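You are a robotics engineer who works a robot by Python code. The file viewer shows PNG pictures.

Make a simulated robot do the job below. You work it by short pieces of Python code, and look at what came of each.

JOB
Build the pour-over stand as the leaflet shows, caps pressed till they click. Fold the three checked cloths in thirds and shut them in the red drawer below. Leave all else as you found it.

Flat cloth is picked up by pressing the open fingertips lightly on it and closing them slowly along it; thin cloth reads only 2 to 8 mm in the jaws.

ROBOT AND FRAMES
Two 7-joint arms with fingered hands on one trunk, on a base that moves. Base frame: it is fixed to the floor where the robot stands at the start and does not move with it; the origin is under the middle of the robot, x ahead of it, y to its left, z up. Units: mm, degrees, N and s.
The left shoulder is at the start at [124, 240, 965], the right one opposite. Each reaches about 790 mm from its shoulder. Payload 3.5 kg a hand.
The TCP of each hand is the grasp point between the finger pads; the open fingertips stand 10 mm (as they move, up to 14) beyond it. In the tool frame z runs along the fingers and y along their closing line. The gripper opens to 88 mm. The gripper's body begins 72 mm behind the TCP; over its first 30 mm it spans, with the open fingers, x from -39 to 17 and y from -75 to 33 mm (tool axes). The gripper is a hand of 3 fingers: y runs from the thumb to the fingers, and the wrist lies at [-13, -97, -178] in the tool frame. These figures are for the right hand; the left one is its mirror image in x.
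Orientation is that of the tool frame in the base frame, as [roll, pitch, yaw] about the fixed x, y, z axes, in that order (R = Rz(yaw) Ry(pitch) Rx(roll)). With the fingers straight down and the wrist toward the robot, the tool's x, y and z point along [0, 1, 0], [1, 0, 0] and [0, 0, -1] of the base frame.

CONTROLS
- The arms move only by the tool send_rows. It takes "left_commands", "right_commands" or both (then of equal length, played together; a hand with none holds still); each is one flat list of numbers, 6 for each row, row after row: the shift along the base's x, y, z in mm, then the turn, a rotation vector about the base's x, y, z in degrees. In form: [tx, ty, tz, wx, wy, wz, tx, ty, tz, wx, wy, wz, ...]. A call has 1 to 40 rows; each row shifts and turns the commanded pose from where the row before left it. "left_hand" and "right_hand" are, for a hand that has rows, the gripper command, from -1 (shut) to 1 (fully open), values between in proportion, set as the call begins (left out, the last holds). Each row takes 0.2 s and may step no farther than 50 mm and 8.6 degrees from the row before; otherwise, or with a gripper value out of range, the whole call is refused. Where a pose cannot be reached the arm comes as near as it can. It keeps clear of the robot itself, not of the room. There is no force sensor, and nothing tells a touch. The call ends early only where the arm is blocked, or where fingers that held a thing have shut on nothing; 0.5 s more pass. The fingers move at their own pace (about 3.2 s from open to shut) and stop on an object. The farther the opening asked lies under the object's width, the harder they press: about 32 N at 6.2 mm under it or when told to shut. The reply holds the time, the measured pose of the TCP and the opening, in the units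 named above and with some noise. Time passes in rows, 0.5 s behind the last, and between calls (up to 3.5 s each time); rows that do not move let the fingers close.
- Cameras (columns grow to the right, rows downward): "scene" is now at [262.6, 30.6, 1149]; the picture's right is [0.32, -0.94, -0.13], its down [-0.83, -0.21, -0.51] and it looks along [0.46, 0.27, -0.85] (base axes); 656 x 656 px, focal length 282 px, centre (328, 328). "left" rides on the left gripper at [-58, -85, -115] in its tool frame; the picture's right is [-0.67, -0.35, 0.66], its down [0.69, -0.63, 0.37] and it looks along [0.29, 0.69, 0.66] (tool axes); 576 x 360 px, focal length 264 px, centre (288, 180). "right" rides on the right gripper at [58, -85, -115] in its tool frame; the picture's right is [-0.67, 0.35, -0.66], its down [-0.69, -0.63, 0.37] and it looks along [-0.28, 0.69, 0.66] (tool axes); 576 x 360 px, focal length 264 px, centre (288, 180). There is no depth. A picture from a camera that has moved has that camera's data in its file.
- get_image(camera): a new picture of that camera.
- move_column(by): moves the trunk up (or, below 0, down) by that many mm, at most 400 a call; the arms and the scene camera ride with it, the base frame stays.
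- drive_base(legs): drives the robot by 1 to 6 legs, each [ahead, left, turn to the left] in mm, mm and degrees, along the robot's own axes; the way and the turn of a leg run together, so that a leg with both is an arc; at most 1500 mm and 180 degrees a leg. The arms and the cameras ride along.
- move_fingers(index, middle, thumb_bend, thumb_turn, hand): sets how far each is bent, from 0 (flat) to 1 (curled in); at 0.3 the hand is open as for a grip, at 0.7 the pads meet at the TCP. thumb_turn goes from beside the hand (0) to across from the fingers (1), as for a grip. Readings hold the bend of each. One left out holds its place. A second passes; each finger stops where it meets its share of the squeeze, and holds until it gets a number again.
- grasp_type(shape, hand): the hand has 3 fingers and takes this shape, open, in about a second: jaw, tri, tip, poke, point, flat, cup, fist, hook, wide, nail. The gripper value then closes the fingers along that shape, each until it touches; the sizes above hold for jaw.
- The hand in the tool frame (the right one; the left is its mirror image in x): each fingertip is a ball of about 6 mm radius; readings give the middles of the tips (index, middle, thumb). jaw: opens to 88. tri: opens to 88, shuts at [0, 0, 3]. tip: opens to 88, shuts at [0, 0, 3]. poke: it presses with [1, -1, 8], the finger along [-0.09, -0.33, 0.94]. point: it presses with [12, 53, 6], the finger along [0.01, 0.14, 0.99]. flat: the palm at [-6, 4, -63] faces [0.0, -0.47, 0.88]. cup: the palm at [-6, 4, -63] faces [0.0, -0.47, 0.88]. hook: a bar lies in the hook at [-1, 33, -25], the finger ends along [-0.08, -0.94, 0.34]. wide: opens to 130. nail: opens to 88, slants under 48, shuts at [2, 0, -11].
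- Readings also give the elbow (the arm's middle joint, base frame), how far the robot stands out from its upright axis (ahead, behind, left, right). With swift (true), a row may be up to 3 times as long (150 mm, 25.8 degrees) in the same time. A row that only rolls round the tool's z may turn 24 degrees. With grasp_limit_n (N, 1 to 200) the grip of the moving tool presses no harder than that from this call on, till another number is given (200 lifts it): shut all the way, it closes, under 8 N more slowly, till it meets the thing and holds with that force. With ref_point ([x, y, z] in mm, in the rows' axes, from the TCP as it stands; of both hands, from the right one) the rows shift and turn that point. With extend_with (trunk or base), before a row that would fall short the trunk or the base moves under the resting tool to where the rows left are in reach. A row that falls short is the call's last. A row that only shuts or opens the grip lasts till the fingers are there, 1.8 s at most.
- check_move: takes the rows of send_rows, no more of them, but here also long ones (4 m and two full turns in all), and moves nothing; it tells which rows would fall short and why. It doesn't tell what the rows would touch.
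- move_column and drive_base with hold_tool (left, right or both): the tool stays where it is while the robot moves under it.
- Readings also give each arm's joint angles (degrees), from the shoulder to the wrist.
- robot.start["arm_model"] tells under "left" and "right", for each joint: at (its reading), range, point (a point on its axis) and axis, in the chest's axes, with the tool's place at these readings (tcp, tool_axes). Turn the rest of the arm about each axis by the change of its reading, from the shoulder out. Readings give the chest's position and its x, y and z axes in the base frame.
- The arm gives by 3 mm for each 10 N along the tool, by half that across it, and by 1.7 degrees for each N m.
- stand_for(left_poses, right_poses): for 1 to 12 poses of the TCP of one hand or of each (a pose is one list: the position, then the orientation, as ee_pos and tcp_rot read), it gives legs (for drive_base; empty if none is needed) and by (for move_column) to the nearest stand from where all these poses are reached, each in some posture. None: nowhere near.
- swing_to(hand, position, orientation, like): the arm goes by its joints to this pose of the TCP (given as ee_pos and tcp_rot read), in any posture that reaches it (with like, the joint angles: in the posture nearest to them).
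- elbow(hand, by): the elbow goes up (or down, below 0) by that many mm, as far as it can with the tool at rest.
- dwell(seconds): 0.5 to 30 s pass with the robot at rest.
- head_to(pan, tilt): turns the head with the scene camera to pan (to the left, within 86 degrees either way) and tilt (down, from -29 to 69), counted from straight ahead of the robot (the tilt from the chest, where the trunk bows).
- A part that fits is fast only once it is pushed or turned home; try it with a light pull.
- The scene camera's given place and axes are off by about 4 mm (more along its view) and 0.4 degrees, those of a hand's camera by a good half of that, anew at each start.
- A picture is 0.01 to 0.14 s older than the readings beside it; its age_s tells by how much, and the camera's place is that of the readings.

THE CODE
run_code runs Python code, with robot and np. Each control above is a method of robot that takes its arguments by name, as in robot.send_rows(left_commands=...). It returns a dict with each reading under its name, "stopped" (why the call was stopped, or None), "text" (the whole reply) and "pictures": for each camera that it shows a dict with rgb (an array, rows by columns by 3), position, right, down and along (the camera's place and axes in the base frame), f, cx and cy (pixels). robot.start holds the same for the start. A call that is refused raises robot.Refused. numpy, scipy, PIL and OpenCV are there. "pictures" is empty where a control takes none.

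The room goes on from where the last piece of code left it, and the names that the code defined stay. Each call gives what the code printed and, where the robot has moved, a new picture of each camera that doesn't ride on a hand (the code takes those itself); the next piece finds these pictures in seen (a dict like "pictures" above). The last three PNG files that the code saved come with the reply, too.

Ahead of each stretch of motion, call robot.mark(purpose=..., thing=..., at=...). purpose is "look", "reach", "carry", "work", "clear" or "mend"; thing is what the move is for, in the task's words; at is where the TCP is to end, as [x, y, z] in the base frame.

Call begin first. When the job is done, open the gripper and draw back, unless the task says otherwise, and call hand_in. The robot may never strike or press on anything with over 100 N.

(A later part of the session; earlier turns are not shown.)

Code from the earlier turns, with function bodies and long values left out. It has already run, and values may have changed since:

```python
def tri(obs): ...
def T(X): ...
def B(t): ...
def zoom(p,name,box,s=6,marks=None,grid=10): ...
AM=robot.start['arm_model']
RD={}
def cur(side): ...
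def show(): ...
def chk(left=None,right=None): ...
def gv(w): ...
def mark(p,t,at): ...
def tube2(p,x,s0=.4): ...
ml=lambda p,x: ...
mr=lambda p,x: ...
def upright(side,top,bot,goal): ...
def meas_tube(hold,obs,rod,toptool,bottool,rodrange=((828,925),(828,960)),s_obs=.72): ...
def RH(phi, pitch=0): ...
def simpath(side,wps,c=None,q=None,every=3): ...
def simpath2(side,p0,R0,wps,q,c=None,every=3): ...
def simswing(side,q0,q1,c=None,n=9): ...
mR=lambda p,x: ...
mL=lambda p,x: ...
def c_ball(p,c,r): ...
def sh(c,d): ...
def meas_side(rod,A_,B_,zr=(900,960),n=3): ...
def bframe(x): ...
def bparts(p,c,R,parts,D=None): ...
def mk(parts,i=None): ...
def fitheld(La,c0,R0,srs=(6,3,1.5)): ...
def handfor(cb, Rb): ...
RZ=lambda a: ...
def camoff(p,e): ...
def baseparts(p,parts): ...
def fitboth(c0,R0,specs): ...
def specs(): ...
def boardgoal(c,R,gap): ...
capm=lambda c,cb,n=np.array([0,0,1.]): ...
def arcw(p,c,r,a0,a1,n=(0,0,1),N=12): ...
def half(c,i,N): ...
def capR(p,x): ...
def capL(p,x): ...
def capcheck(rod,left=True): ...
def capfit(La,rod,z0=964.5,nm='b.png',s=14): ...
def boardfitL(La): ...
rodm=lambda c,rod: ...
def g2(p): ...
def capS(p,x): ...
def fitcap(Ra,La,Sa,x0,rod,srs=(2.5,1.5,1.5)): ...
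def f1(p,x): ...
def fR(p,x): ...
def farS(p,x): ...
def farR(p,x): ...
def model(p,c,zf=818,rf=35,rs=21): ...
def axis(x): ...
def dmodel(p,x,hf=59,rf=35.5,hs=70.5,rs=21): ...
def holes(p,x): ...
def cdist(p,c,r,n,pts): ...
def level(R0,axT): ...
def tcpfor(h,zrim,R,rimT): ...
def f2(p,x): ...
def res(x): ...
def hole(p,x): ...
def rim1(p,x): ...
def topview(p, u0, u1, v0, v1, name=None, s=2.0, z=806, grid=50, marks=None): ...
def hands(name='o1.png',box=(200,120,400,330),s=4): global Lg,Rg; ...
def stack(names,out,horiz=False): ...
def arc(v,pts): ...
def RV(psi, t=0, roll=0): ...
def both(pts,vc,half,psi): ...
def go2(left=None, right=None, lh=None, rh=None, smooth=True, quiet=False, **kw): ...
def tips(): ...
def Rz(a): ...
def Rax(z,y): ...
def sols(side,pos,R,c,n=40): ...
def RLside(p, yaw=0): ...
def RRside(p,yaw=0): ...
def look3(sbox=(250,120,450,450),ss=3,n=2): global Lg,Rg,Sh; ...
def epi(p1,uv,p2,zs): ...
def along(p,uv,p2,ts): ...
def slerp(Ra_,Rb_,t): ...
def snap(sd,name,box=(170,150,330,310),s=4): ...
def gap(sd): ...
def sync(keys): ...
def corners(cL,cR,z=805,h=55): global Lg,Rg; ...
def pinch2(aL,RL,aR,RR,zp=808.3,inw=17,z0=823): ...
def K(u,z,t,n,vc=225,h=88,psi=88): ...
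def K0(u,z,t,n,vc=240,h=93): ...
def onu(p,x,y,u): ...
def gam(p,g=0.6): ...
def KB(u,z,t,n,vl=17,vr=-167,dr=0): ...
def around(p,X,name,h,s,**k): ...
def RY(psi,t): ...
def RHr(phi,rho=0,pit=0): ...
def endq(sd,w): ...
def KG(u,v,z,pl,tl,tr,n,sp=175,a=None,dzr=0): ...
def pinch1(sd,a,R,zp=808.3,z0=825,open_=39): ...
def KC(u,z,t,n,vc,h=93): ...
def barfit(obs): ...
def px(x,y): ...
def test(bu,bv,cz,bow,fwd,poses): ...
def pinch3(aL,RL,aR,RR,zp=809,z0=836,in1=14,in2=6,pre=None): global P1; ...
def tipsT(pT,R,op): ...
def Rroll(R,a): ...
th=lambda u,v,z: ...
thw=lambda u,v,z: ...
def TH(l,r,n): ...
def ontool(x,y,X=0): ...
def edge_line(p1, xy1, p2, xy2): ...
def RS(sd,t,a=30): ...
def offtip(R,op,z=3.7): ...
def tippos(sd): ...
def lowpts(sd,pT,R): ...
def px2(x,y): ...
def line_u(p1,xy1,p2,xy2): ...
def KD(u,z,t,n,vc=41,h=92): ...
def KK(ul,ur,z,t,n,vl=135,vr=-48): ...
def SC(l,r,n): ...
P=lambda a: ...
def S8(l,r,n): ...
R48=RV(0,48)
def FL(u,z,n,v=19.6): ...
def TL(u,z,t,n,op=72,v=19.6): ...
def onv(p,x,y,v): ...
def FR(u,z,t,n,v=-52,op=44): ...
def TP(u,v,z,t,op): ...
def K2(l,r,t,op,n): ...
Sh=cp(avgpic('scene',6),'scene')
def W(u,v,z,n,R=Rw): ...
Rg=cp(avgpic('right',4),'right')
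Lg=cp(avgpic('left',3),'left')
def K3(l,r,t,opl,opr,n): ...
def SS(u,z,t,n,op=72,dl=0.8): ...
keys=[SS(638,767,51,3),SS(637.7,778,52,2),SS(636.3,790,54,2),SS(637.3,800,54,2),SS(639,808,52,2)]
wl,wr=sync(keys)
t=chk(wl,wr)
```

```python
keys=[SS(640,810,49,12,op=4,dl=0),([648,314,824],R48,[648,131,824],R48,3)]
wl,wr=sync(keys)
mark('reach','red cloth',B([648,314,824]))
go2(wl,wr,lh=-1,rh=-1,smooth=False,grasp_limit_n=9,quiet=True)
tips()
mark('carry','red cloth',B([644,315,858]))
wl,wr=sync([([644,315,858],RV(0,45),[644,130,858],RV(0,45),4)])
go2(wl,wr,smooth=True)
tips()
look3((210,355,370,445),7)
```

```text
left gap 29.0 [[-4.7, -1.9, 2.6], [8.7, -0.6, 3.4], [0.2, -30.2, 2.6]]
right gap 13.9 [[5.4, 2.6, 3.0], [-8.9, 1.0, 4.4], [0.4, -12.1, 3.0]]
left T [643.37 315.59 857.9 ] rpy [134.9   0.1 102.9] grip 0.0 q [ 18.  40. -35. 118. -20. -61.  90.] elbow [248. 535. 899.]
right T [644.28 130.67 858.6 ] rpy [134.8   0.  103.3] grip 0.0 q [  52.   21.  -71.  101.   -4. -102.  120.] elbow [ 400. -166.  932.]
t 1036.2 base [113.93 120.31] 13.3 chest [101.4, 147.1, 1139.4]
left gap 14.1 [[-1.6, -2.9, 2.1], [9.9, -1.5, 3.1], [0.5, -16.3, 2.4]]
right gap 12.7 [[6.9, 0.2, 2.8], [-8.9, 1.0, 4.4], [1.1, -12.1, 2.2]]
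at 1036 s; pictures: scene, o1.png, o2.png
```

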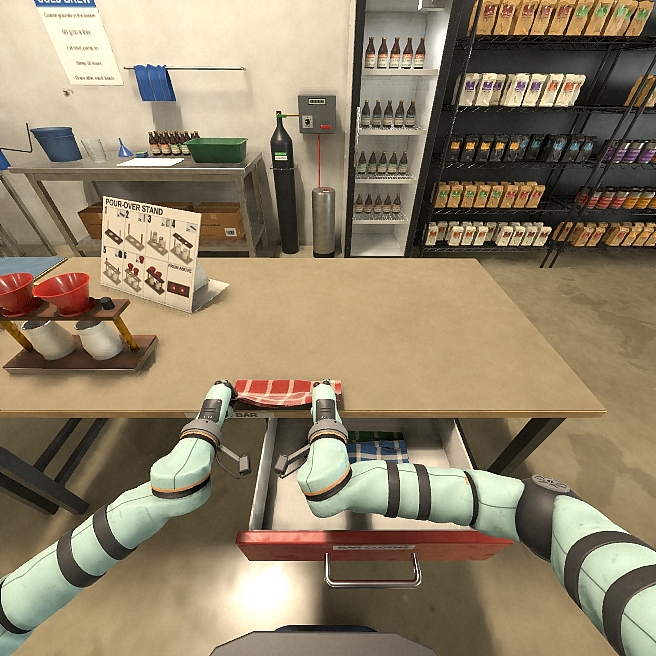

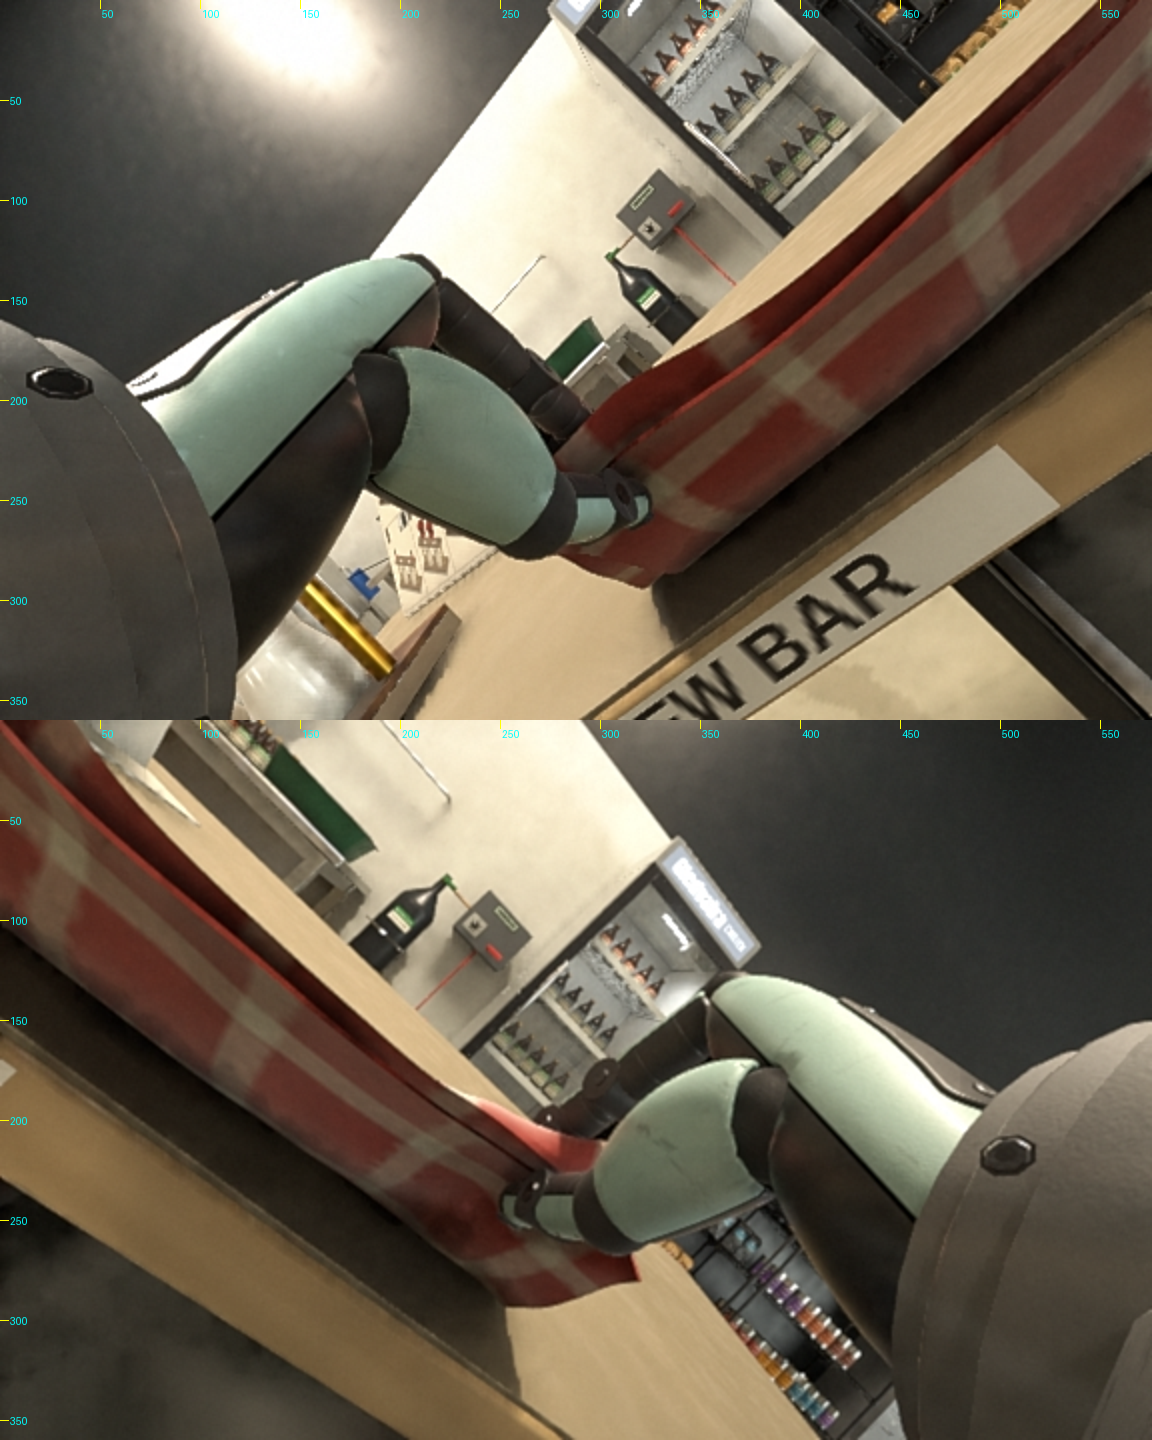

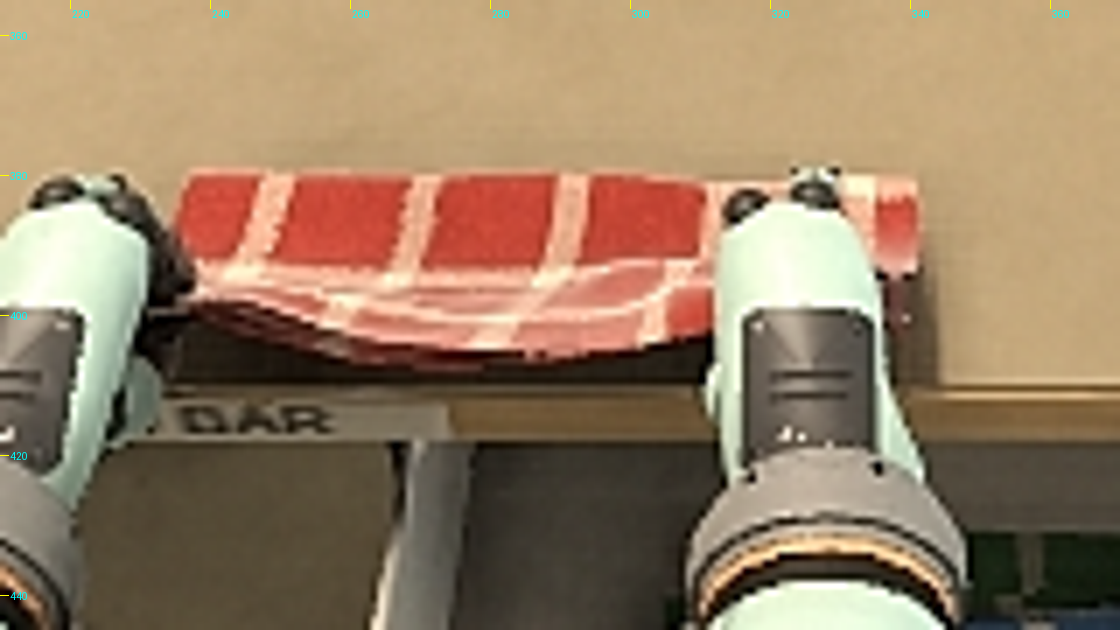

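```python
keys=[KD(645,905,35,3,vc=222.5,h=92.5),KD(628,935,25,3,vc=205,h=93),KD(570,897,15,5,vc=118,h=93),KD(527,842,8,5,vc=56,h=93),KD(510,797,8,4,vc=52,h=93)]
lay=[KD(516,765,8,2,vc=52,h=93),KD(558,733,7,4,vc=52,h=93),KD(603,696,4,4,vc=52,h=93)]
wl,wr=sync(keys+lay)
t=chk(wl,wr)
for sd,w in(('left',wl),('right',wr)):
    simpath2(sd,*cur(sd),w,np.array(RD[sd+'_joint angles']))
```

```text
30 every row is in reach
left fingertips at the last pose, as now bent (base frame): [[552.0, 275.0, 694.0], [551.0, 287.0, 693.0], [539.0, 275.0, 692.0]]
right fingertips at the last pose, as now bent (base frame): [[595.0, 103.0, 693.0], [600.0, 88.0, 693.0], [585.0, 95.0, 693.0]]
0 [643. 316. 858.] [ 18.  40. -35. 118. -20. -60.  90.] 0.0 elb [249. 535. 899.] wr [449. 329. 915.]
3 [645. 315. 905.] [ 26.  43. -31. 125.  11. -77.  80.] 0.0 elb [288. 542. 921.] wr [464. 328. 995.]
6 [628. 298. 935.] [ 32.  39. -26. 130.  34. -99.  80.] 0.0 elb [320. 521. 924.] wr [ 465.  311. 1055.]
9 [593. 246. 912.] [  32.   28.  -31.  131.   35. -114.   85.] 0.0 elb [324. 469. 894.] wr [ 444.  259. 1049.]
12 [561. 199. 886.] [  31.   18.  -37.  129.   34. -123.   89.] 0.0 elb [315. 420. 873.] wr [ 425.  211. 1036.]
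15 [536. 161. 853.] [  29.   13.  -43.  125.   30. -125.   92.] 0.0 elb [301. 392. 861.] wr [ 411.  174. 1013.]
18 [518. 147. 820.] [  27.   13.  -48.  122.   26. -121.   95.] 0.0 elb [290. 395. 857.] wr [398. 160. 982.]
21 [513. 145. 781.] [  27.   16.  -53.  118.   21. -113.   97.] 0.0 elb [286. 411. 858.] wr [392. 158. 944.]
24 [537. 145. 749.] [  30.   18.  -55.  110.   20. -104.   98.] 0.0 elb [303. 417. 866.] wr [418. 158. 913.]
27 [569. 145. 724.] [ 34.  18. -55. 100.  20. -96.  96.] 0.0 elb [325. 414. 876.] wr [454. 158. 890.]
30 [603. 145. 696.] [ 39.  17. -56.  89.  22. -86.  93.] 0.0 elb [347. 404. 888.] wr [494. 158. 867.]
0 [644. 131. 859.] [  52.   21.  -72.  101.   -4. -101.  120.] 0.0 elb [ 400. -165.  932.] wr [450. 117. 915.]
3 [645. 130. 905.] [  54.   21.  -61.  108.   14. -108.  109.] 0.0 elb [ 412. -161.  944.] wr [464. 117. 995.]
6 [628. 112. 935.] [  53.   19.  -49.  115.   31. -119.  103.] 0.0 elb [ 409. -158.  940.] wr [ 465.   99. 1055.]
9 [593.  60. 912.] [  44.   25.  -45.  125.   38. -123.  102.] 0.0 elb [ 376. -201.  920.] wr [ 444.   47. 1049.]
12 [561.  13. 886.] [  36.   33.  -42.  132.   43. -122.  101.] 0.0 elb [ 341. -245.  913.] wr [ 425.   -0. 1036.]
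15 [536. -25. 853.] [  29.   41.  -41.  135.   43. -115.   99.] 0.0 elb [ 306. -287.  918.] wr [ 411.  -37. 1013.]
18 [519. -39. 820.] [  25.   44.  -44.  135.   37. -107.   98.] 0.0 elb [ 281. -307.  920.] wr [398. -52. 982.]
21 [513. -41. 781.] [ 22.  45. -48. 131.  28. -98.  97.] 0.0 elb [ 267. -311.  919.] wr [392. -54. 944.]
24 [537. -41. 749.] [ 25.  44. -51. 122.  25. -89.  96.] 0.0 elb [ 279. -305.  918.] wr [418. -54. 913.]
27 [569. -41. 724.] [ 29.  43. -52. 112.  25. -82.  93.] 0.0 elb [ 299. -294.  919.] wr [453. -54. 890.]
30 [603. -41. 696.] [ 34.  40. -53. 101.  26. -75.  89.] 0.0 elb [ 322. -278.  921.] wr [494. -54. 867.]
at 1036 s; pictures: scene
```

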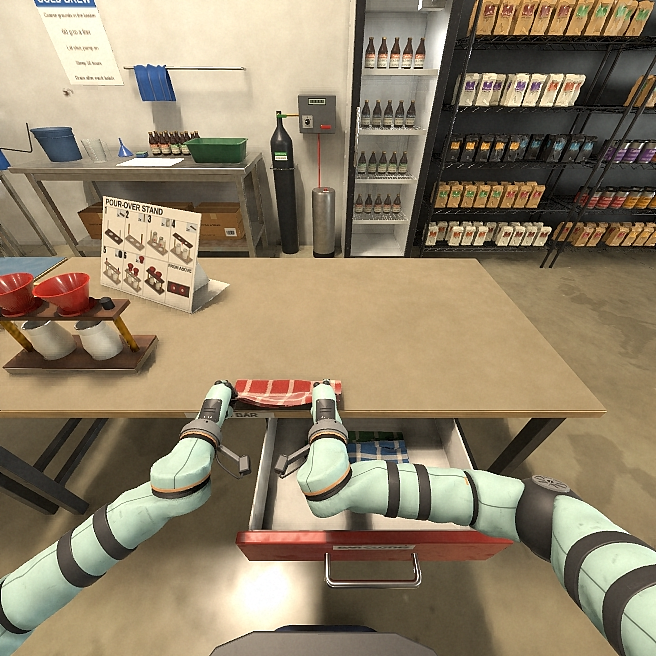

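```python
wl,wr=sync(keys)
mark('carry','red cloth',B([510,145,797]))
go2(wl,wr,smooth=True)
tips()
look3((250,400,470,560),5)
```

```text
left T [509.24 144.23 797.4 ] rpy [171.9   0.  103.3] grip 0.0 q [  25.   14.  -52.  121.   22. -118.   96.] elbow [280. 402. 854.]
right T [509.6  -40.86 797.7 ] rpy [172.1  -0.2 103. ] grip 0.0 q [  21.   44.  -46.  134.   31. -103.   97.] elbow [ 264. -309.  915.]
t 1041.4 base [113.93 120.31] 13.3 chest [101.2, 145.3, 1139.3]
left gap 13.9 [[-2.4, -3.3, 1.0], [9.9, -1.5, 3.1], [0.5, -16.3, 2.4]]
right gap 12.7 [[6.9, 0.2, 2.8], [-8.9, 1.0, 4.4], [1.1, -12.1, 2.2]]
at 1042 s; pictures: scene, o1.png, o2.png
```

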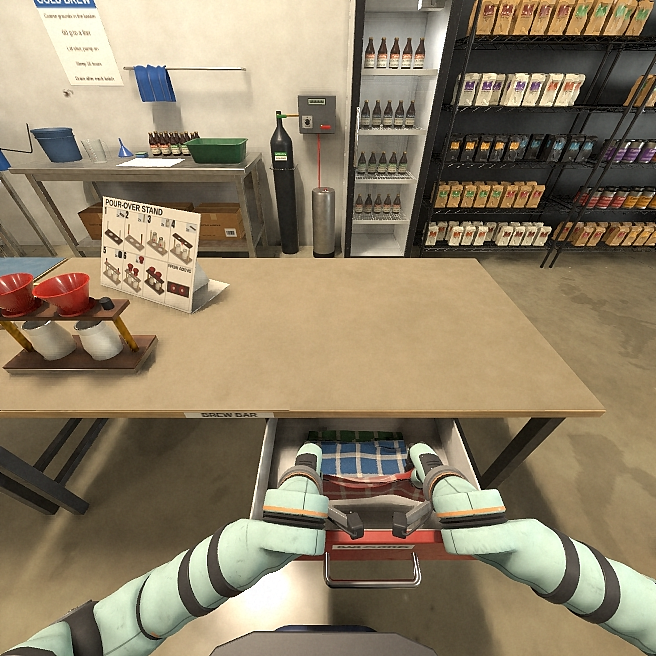

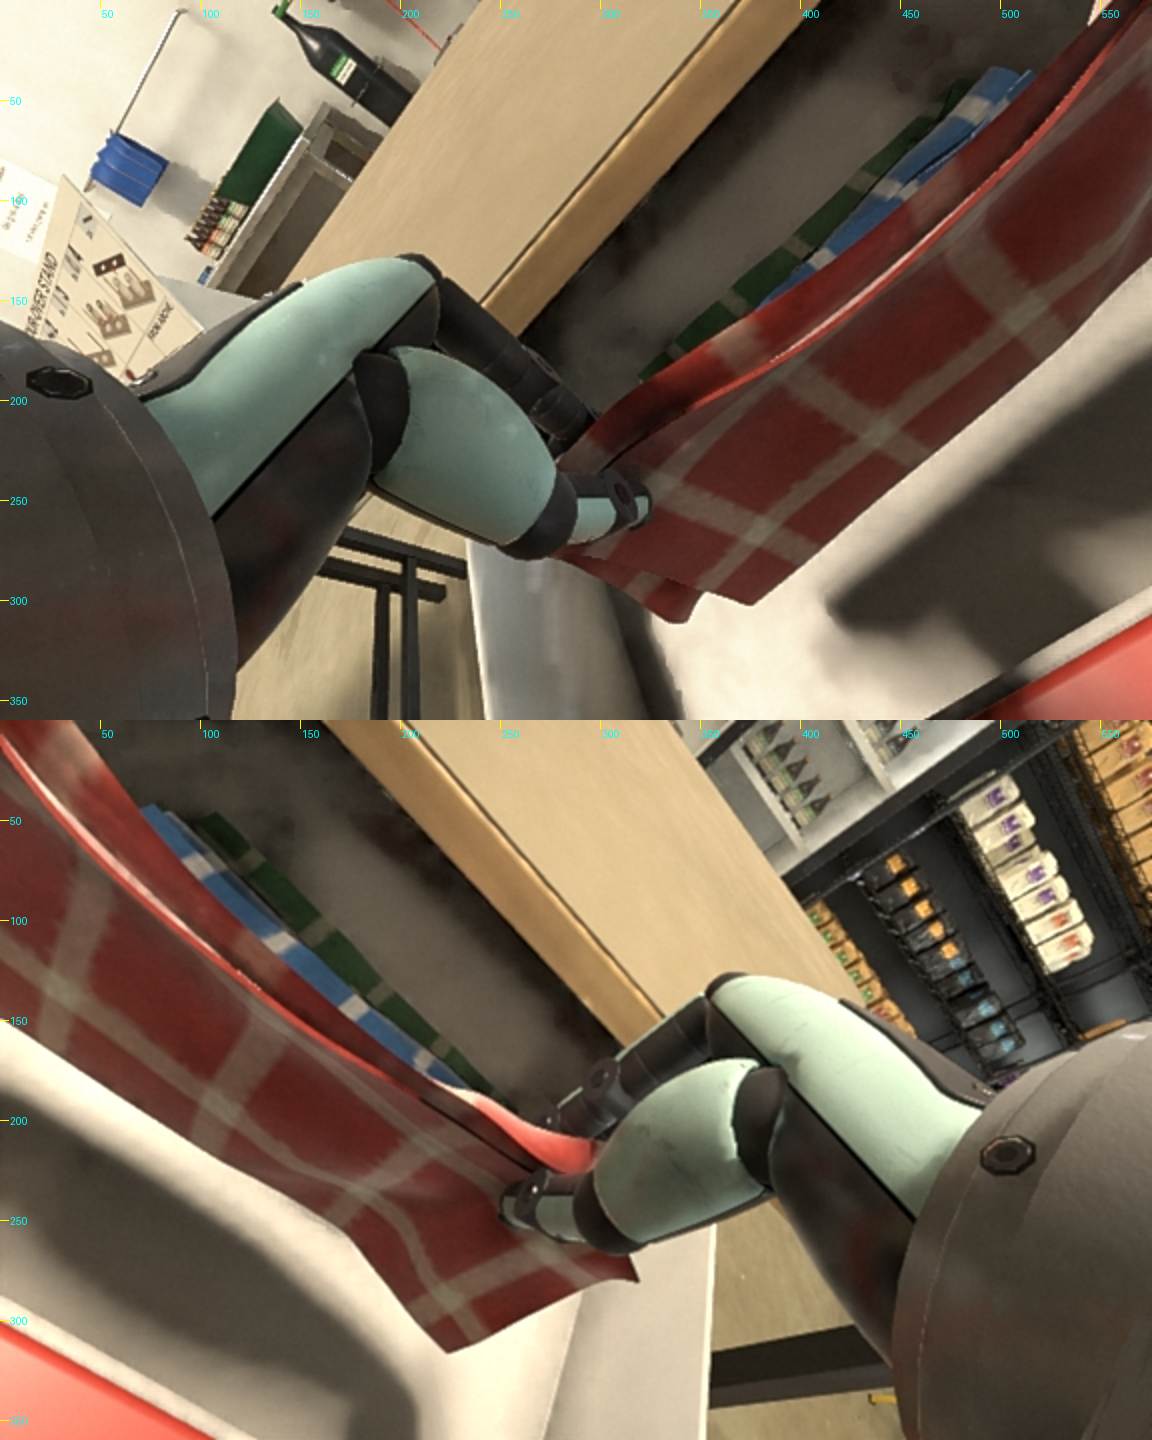

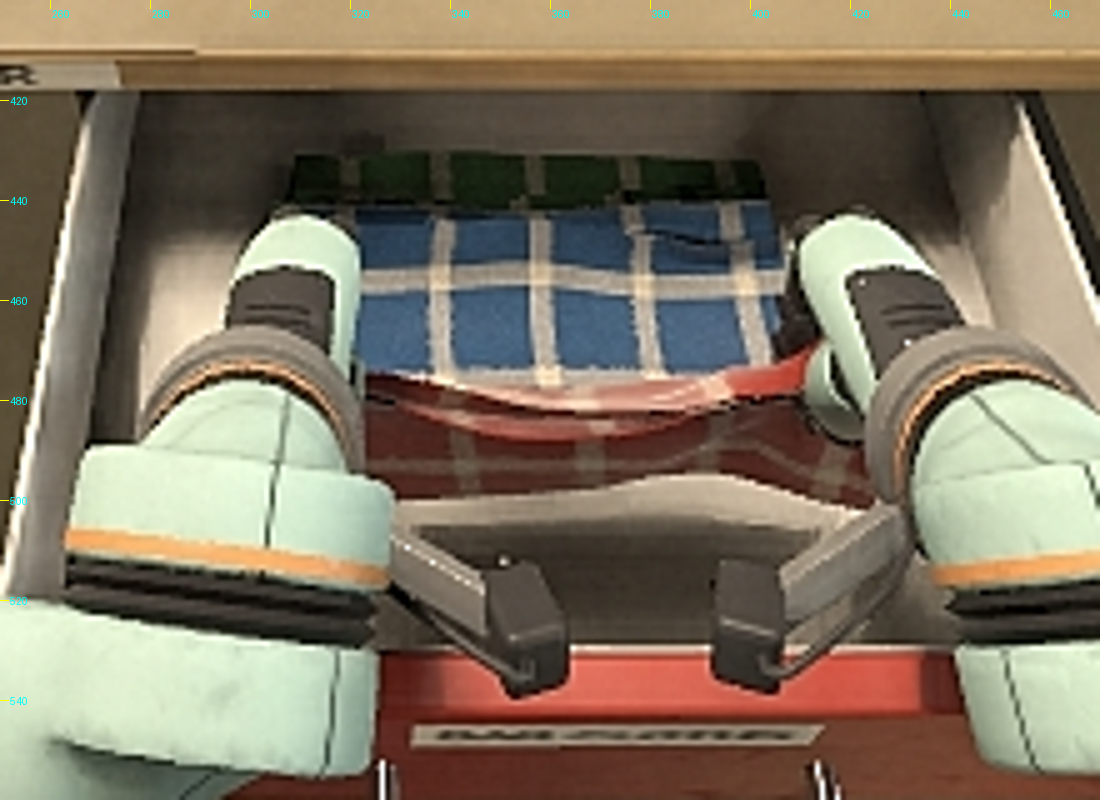

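```python
for l,s in [((468,222),(344,499)),((537,170),(369,497))]:
    X,e=tri([(Lg,*l),(Sh,*s)]);print(T(X).round(0),e)
for l,s in [((25,167),(344,499)),((100,213),(369,497)),((170,255),(392,495)),((207,298),(415,501))]:
    X,e=tri([(Rg,*l),(Sh,*s)]);print(T(X).round(0),e)
print(onu(Lg,376,302,505).round(0),onu(Rg,224,316,500).round(0))
```

```text
[486.  83. 733.] [[-5.4, 4.0], [1.8, 0.0]]
[491.  35. 726.] [[-3.5, -0.3], [0.5, 0.7]]
[497.  85. 703.] [[-0.3, 0.1], [0.0, -0.1]]
[496.  35. 716.] [[0.8, -0.2], [-0.1, 0.2]]
[501. -15. 714.] [[-2.7, -1.0], [0.9, -0.3]]
[486. -53. 726.] [[0.3, 1.4], [-0.4, -0.4]]
[505. 174. 676.] [500. -88. 690.]
at 1042 s; pictures: none, as the robot has not moved
```

```python
lay=[KD(524,773,8,2,vc=52,h=93),KD(565,741,7,4,vc=52,h=93),KD(608,697,6,4,vc=52,h=93)]
wl,wr=sync(lay)
mark('carry','red cloth',B([608,145,697]))
go2(wl,wr,smooth=True)
tips()
look3((250,400,470,560),5)
```

```text
left T [607.43 144.79 697.3 ] rpy [173.7   0.  103. ] grip 0.0 q [ 39.  18. -56.  90.  19. -86.  94.] elbow [346. 406. 888.]
right T [608.36 -41.77 697.3 ] rpy [174.    0.  102.9] grip 0.0 q [ 32.  39. -52. 101.  23. -74.  89.] elbow [ 317. -277.  917.]
t 1044.4 base [113.93 120.31] 13.3 chest [101.7, 145.6, 1139.4]
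left gap 13.9 [[-2.4, -3.3, 1.0], [9.9, -1.5, 3.1], [0.5, -16.3, 2.4]]
right gap 12.7 [[6.9, 0.2, 2.8], [-8.9, 1.0, 4.4], [1.1, -12.1, 2.2]]
at 1045 s; pictures: scene, o1.png, o2.png
```

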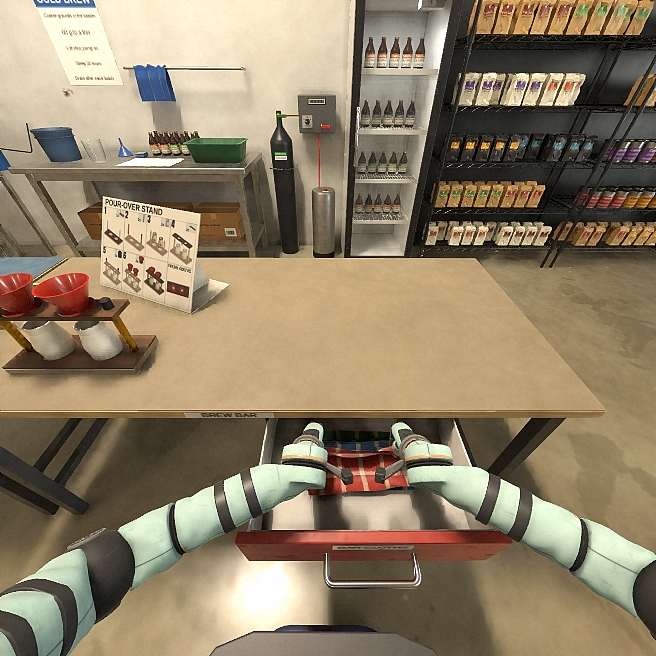

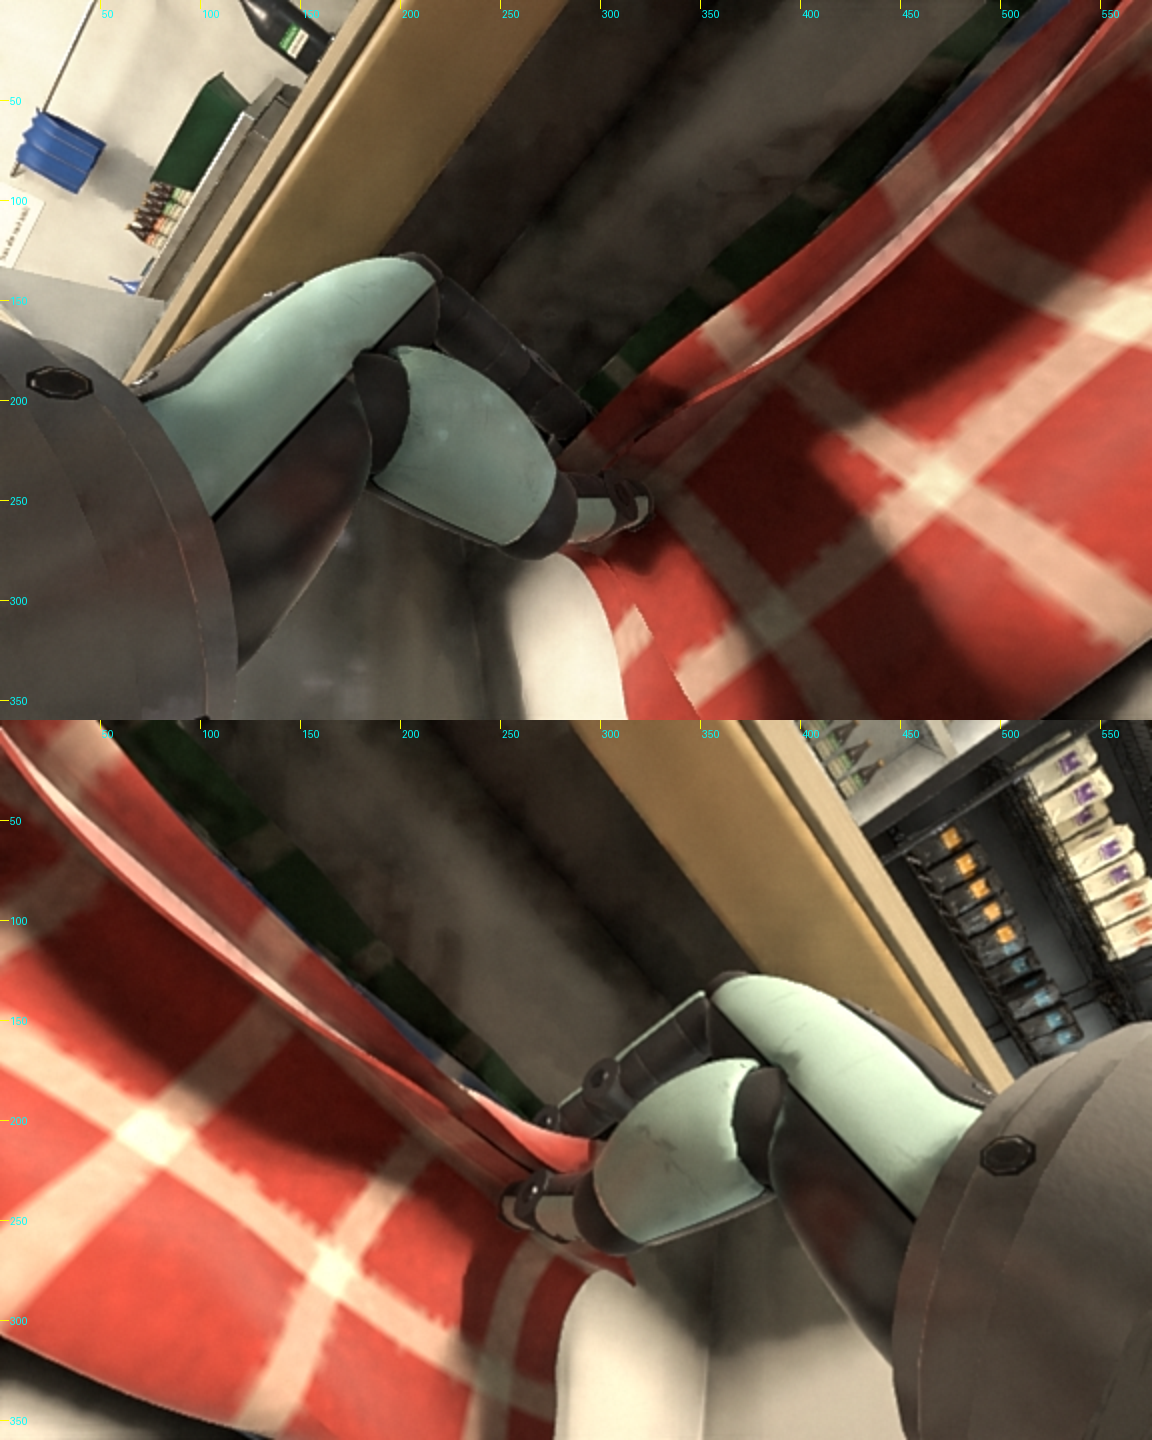

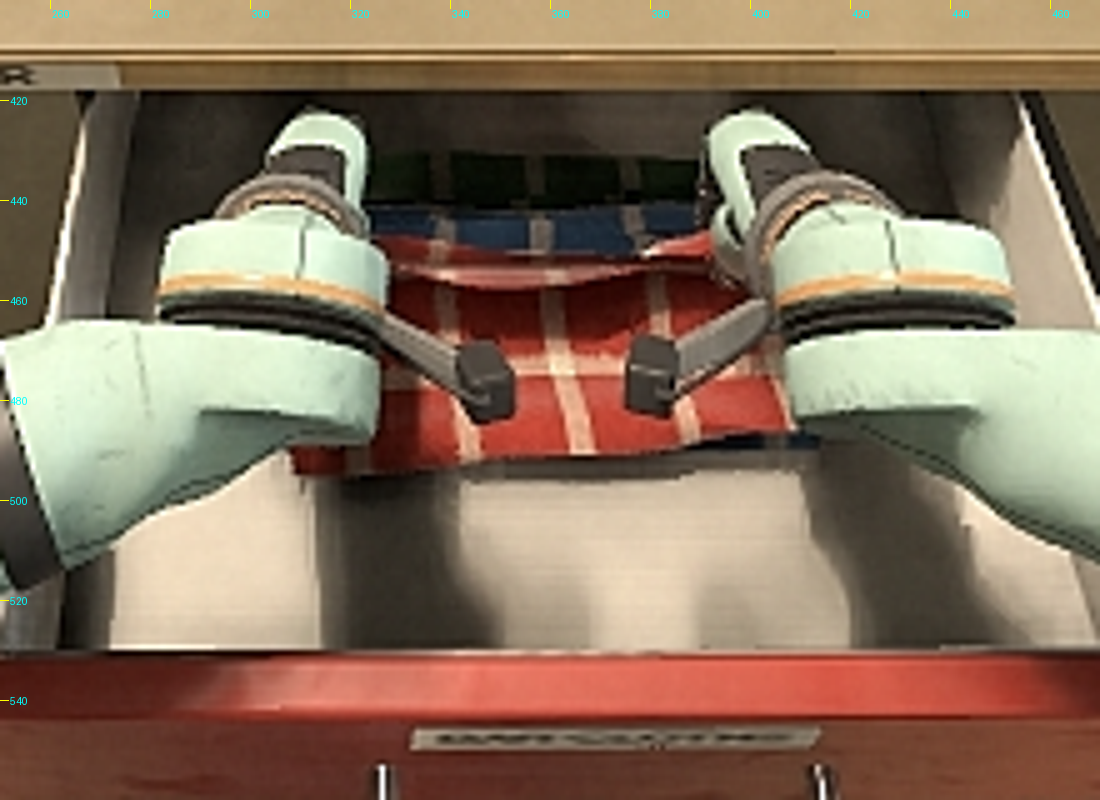

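```python
keys=[KD(608,697,8,2,vc=52,h=93),KD(611,700,14,5,vc=52,h=93),KD(611,701,14,2,vc=52,h=93),KD(606,714,14,2,vc=52,h=93),KD(598,730,14,2,vc=52,h=93)]
wl,wr=sync(keys)
mark('clear','red cloth',B([598,145,730]))
go2(wl,wr,lh=gv(40),rh=gv(40),smooth=False)
look3((250,400,470,560),5)
```

```text
left T [597.62 145.43 729.8 ] rpy [165.8   0.  103. ] grip 39.6 q [ 36.  20. -57.  98.  11. -90.  98.] elbow [332. 418. 882.]
right T [598.35 -42.01 730.5 ] rpy [166.   0. 103.] grip 40.5 q [ 28.  41. -51. 110.  14. -77.  93.] elbow [ 297. -289.  915.]
t 1047.8 base [113.93 120.31] 13.3 chest [101.5, 145.5, 1139.8]
at 1048 s; pictures: scene, o1.png, o2.png
```

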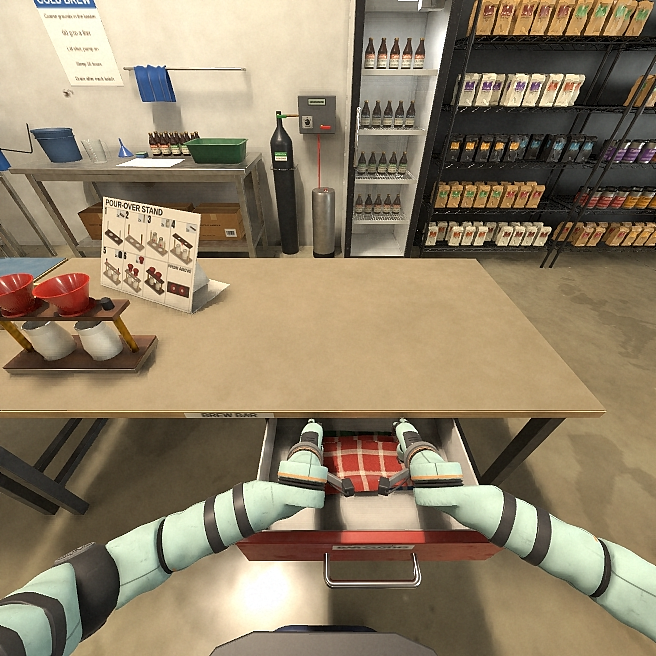

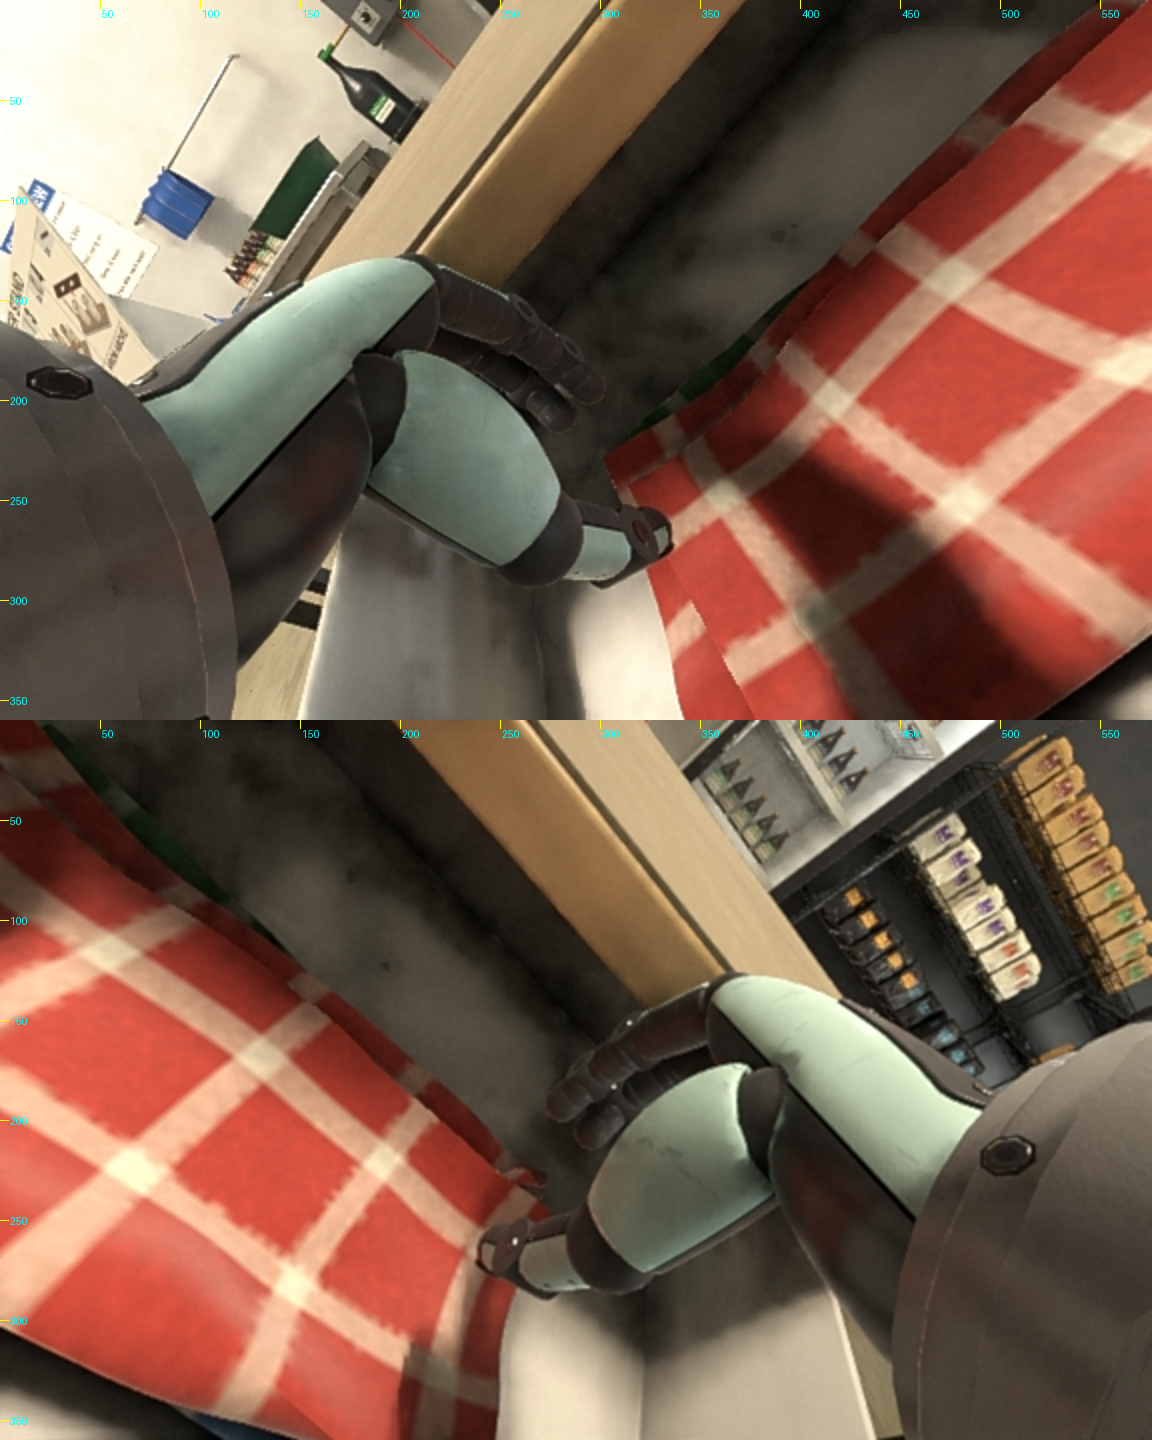

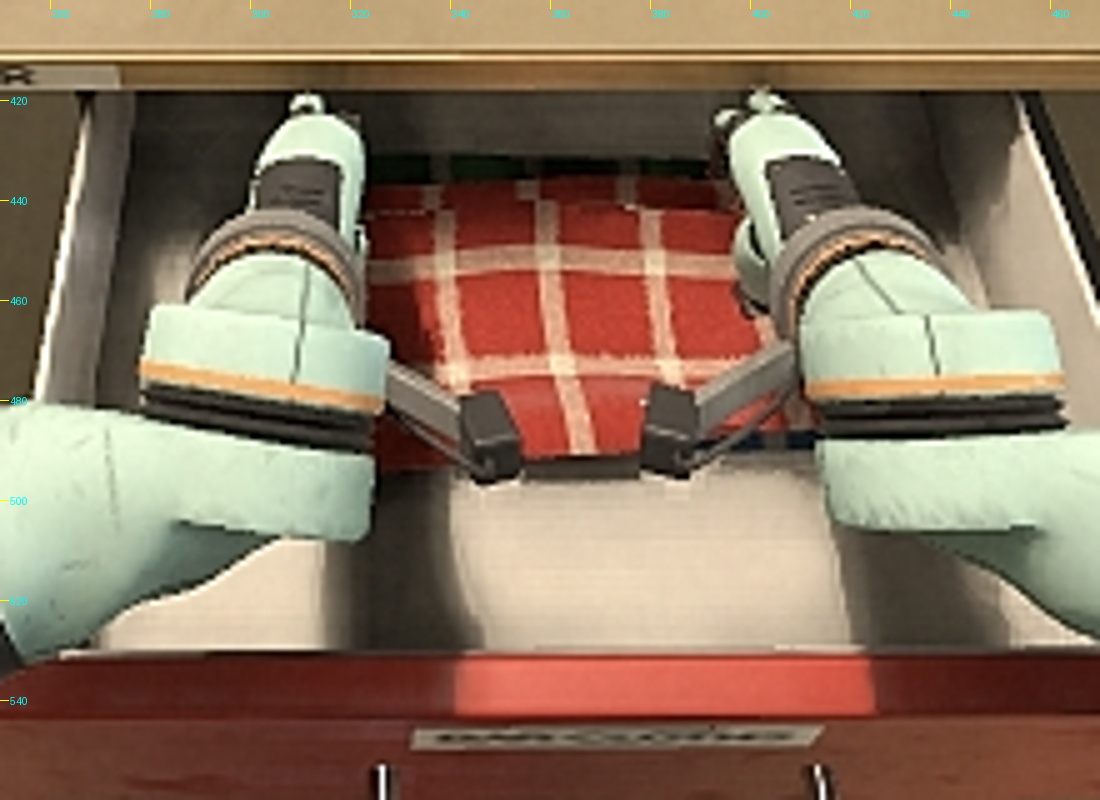

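```python
out=[([575,148,765],RV(0,12),[575,-45,765],RV(0,12),2),([550,190,840],RV(0,16),[520,-70,840],RV(0,14),4),([520,300,890],RV(0,24),[430,-105,850],RV(0,16),5)]
dn=[(None,None,[378,-110,810],RV(0,20),3),(None,None,[380,-100,712],RV(0,28),5)]
push=[(None,None,[400,-100,708],RV(0,30),2),(None,None,[520,-100,702],RV(0,42),6),(None,None,[648,-100,700],RV(0,44),7)]
wl,wr=sync(out+dn+push)
t=chk(wl,wr)
for sd,w in(('left',wl),('right',wr)):
    simpath2(sd,*cur(sd),w,np.array(RD[sd+'_joint angles']))
print(AM['right']['range'])
```

```text
34 left hand would fall short: row 11 (row 11: joint 4 at its end (1 is at the shoulder); short by 19.0 mm and 1.0 degrees; the last pose is in reach with the trunk moved by 50.0 mm; with extend_with the robot looks for a place from which the rows are in reach)
right hand would fall short: row 8, 9, 10, 11, 12, 13, 14 (row 8: joint 4 at its end (1 is at the shoulder); short by 16.0 mm and 0.0 degrees; another posture of the arm reaches the last pose; with extend_with the robot looks for a place from which the rows are in reach)
left fingertips at the last pose, as now bent (base frame): [[465.0, 410.0, 897.0], [461.0, 424.0, 898.0], [415.0, 404.0, 878.0]]
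right fingertips at the last pose, as now bent (base frame): [[673.0, 59.0, 716.0], [676.0, 44.0, 716.0], [637.0, 45.0, 679.0]]
0 [598. 145. 730.] [ 36.  20. -57.  97.  11. -89.  98.] 0.0 elb [333. 416. 883.] wr [460. 158. 878.]
3 [569. 158. 784.] [  32.   21.  -52.  112.   19. -103.   95.] 0.0 elb [316. 426. 876.] wr [434. 171. 935.]
6 [550. 190. 840.] [  29.   24.  -47.  126.   23. -112.   93.] 0.0 elb [301. 446. 875.] wr [408. 203. 984.]
9 [532. 256. 870.] [  23.   36.  -42.  139.   23. -108.   92.] 0.0 elb [272. 513. 894.] wr [ 378.  269. 1002.]
12 [520. 300. 890.] [ -6. -22.  -6. 143.  12. -81.   7.] 7.2 elb [130. 244. 857.] wr [ 365.  310. 1009.]
15 [520. 300. 890.] [ -6. -22.  -6. 143.  12. -81.   7.] 7.2 elb [130. 244. 857.] wr [ 365.  310. 1009.]
18 [520. 300. 890.] [ -6. -22.  -6. 143.  12. -81.   7.] 7.2 elb [130. 244. 857.] wr [ 365.  310. 1009.]
21 [520. 300. 890.] [ -6. -22.  -6. 143.  12. -81.   7.] 7.2 elb [130. 244. 857.] wr [ 365.  310. 1009.]
24 [520. 300. 890.] [ -6. -22.  -6. 143.  12. -81.   7.] 7.2 elb [130. 244. 857.] wr [ 365.  310. 1009.]
27 [520. 300. 890.] [ -6. -22.  -6. 143.  12. -81.   7.] 7.2 elb [130. 244. 857.] wr [ 365.  310. 1009.]
30 [520. 300. 890.] [ -6. -22.  -6. 143.  12. -81.   7.] 7.2 elb [130. 244. 857.] wr [ 365.  310. 1009.]
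33 [520. 300. 890.] [ -6. -22.  -6. 143.  12. -81.   7.] 7.2 elb [130. 244. 857.] wr [ 365.  310. 1009.]
34 [520. 300. 890.] [ -6. -22.  -6. 143.  12. -81.   7.] 7.2 elb [130. 244. 857.] wr [ 365.  310. 1009.]
0 [598. -42. 730.] [ 29.  41. -51. 109.  14. -76.  93.] 0.0 elb [ 298. -289.  914.] wr [461. -55. 880.]
3 [561. -51. 784.] [ 25.  46. -47. 124.  24. -89.  93.] 0.0 elb [ 282. -311.  924.] wr [428. -64. 936.]
6 [520. -70. 840.] [ 21.  51. -41. 140.  31. -99.  96.] 0.0 elb [ 259. -337.  939.] wr [383. -83. 989.]
9 [466. -91. 846.] [-14. -22.  -1. 143.  19. -81.   2.] 23.6 elb [ 92.  -9. 864.] wr [341. -99. 975.]
12 [ 413. -107.  837.] [-35. -22.  -1. 143.  32. -55. -20.] 44.3 elb [  8.   0. 905.] wr [ 270. -117.  926.]
15 [ 378. -108.  790.] [-48. -22.  -2. 143.  43. -46. -35.] 7.3 elb [-32.  10. 943.] wr [ 222. -120.  911.]
18 [ 380. -102.  732.] [-47. -13.  -4. 130.  48. -26. -46.] 0.0 elb [-47. -31. 935.] wr [ 214. -115.  848.]
21 [ 400. -100.  708.] [-41.  -8.  -6. 122.  50. -16. -51.] 0.0 elb [-37. -62. 915.] wr [ 227. -113.  814.]
24 [ 460. -100.  705.] [-30.  -6.  -5. 115.  51. -10. -52.] 0.0 elb [  5. -82. 880.] wr [ 277. -113.  792.]
27 [ 520. -100.  702.] [-19.  -0.  -6. 105.  51.   0. -53.] 0.0 elb [  54. -115.  853.] wr [ 329. -113.  769.]
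30 [ 575. -100.  701.] [ -9.  -3.  -1.  98.  51.  -2. -53.] 0.0 elb [ 105. -106.  839.] wr [ 383. -113.  766.]
33 [ 630. -100.  700.] [  1.  -3.   2.  89.  51.  -2. -53.] 0.0 elb [ 158. -108.  832.] wr [ 437. -113.  762.]
34 [ 648. -100.  700.] [  5.  -2.   2.  86.  51.  -1. -53.] 0.0 elb [ 176. -111.  832.] wr [ 455. -113.  761.]
[[-66.0, 170.0], [-23.0, 147.0], [-147.0, 147.0], [2.0, 144.0], [-164.0, 164.0], [-164.0, 164.0], [-172.0, 172.0]]
at 1048 s; pictures: scene
```

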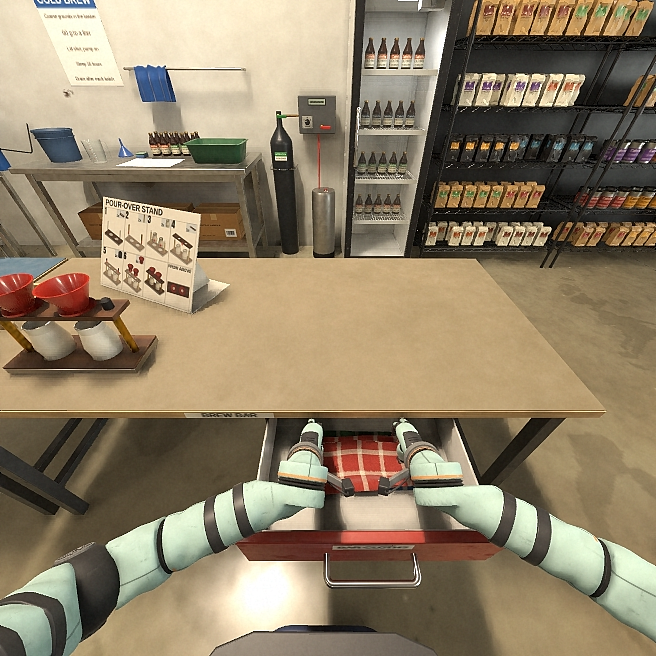

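```python
out=[([578,148,765],RV(0,13),[578,-45,765],RV(0,13),2),([562,200,835],RV(0,20),[562,-65,830],RV(0,22),4),([565,265,865],RV(0,28),[562,-90,850],RV(0,30),3)]
wl,wr=sync(out)
t=chk(wl,wr)
if 'every row' in t:
    mark('clear','red cloth',B([565,265,865]))
    go2(wl,wr,smooth=True)
    look3((270,410,450,520),6,n=4)
```

```text
9 every row is in reach
left fingertips at the last pose, as now bent (base frame): [[516.0, 386.0, 874.0], [512.0, 400.0, 875.0], [468.0, 380.0, 851.0]]
right fingertips at the last pose, as now bent (base frame): [[589.0, 51.0, 860.0], [593.0, 36.0, 860.0], [546.0, 35.0, 834.0]]
left T [564.02 264.45 864.8 ] rpy [152.    0.2 102.9] grip 39.6 q [ 25.  42. -46. 135.  12. -97.  95.] elbow [282. 535. 911.]
right T [561.83 -90.39 850.2 ] rpy [150.1   0.1 103.3] grip 40.5 q [ 18.  56. -43. 136.   5. -81.  98.] elbow [ 247. -354.  955.]
t 1050.4 base [113.93 120.31] 13.3 chest [101.3, 145.8, 1138.6]
at 1050 s; pictures: scene, o1.png, o2.png
```

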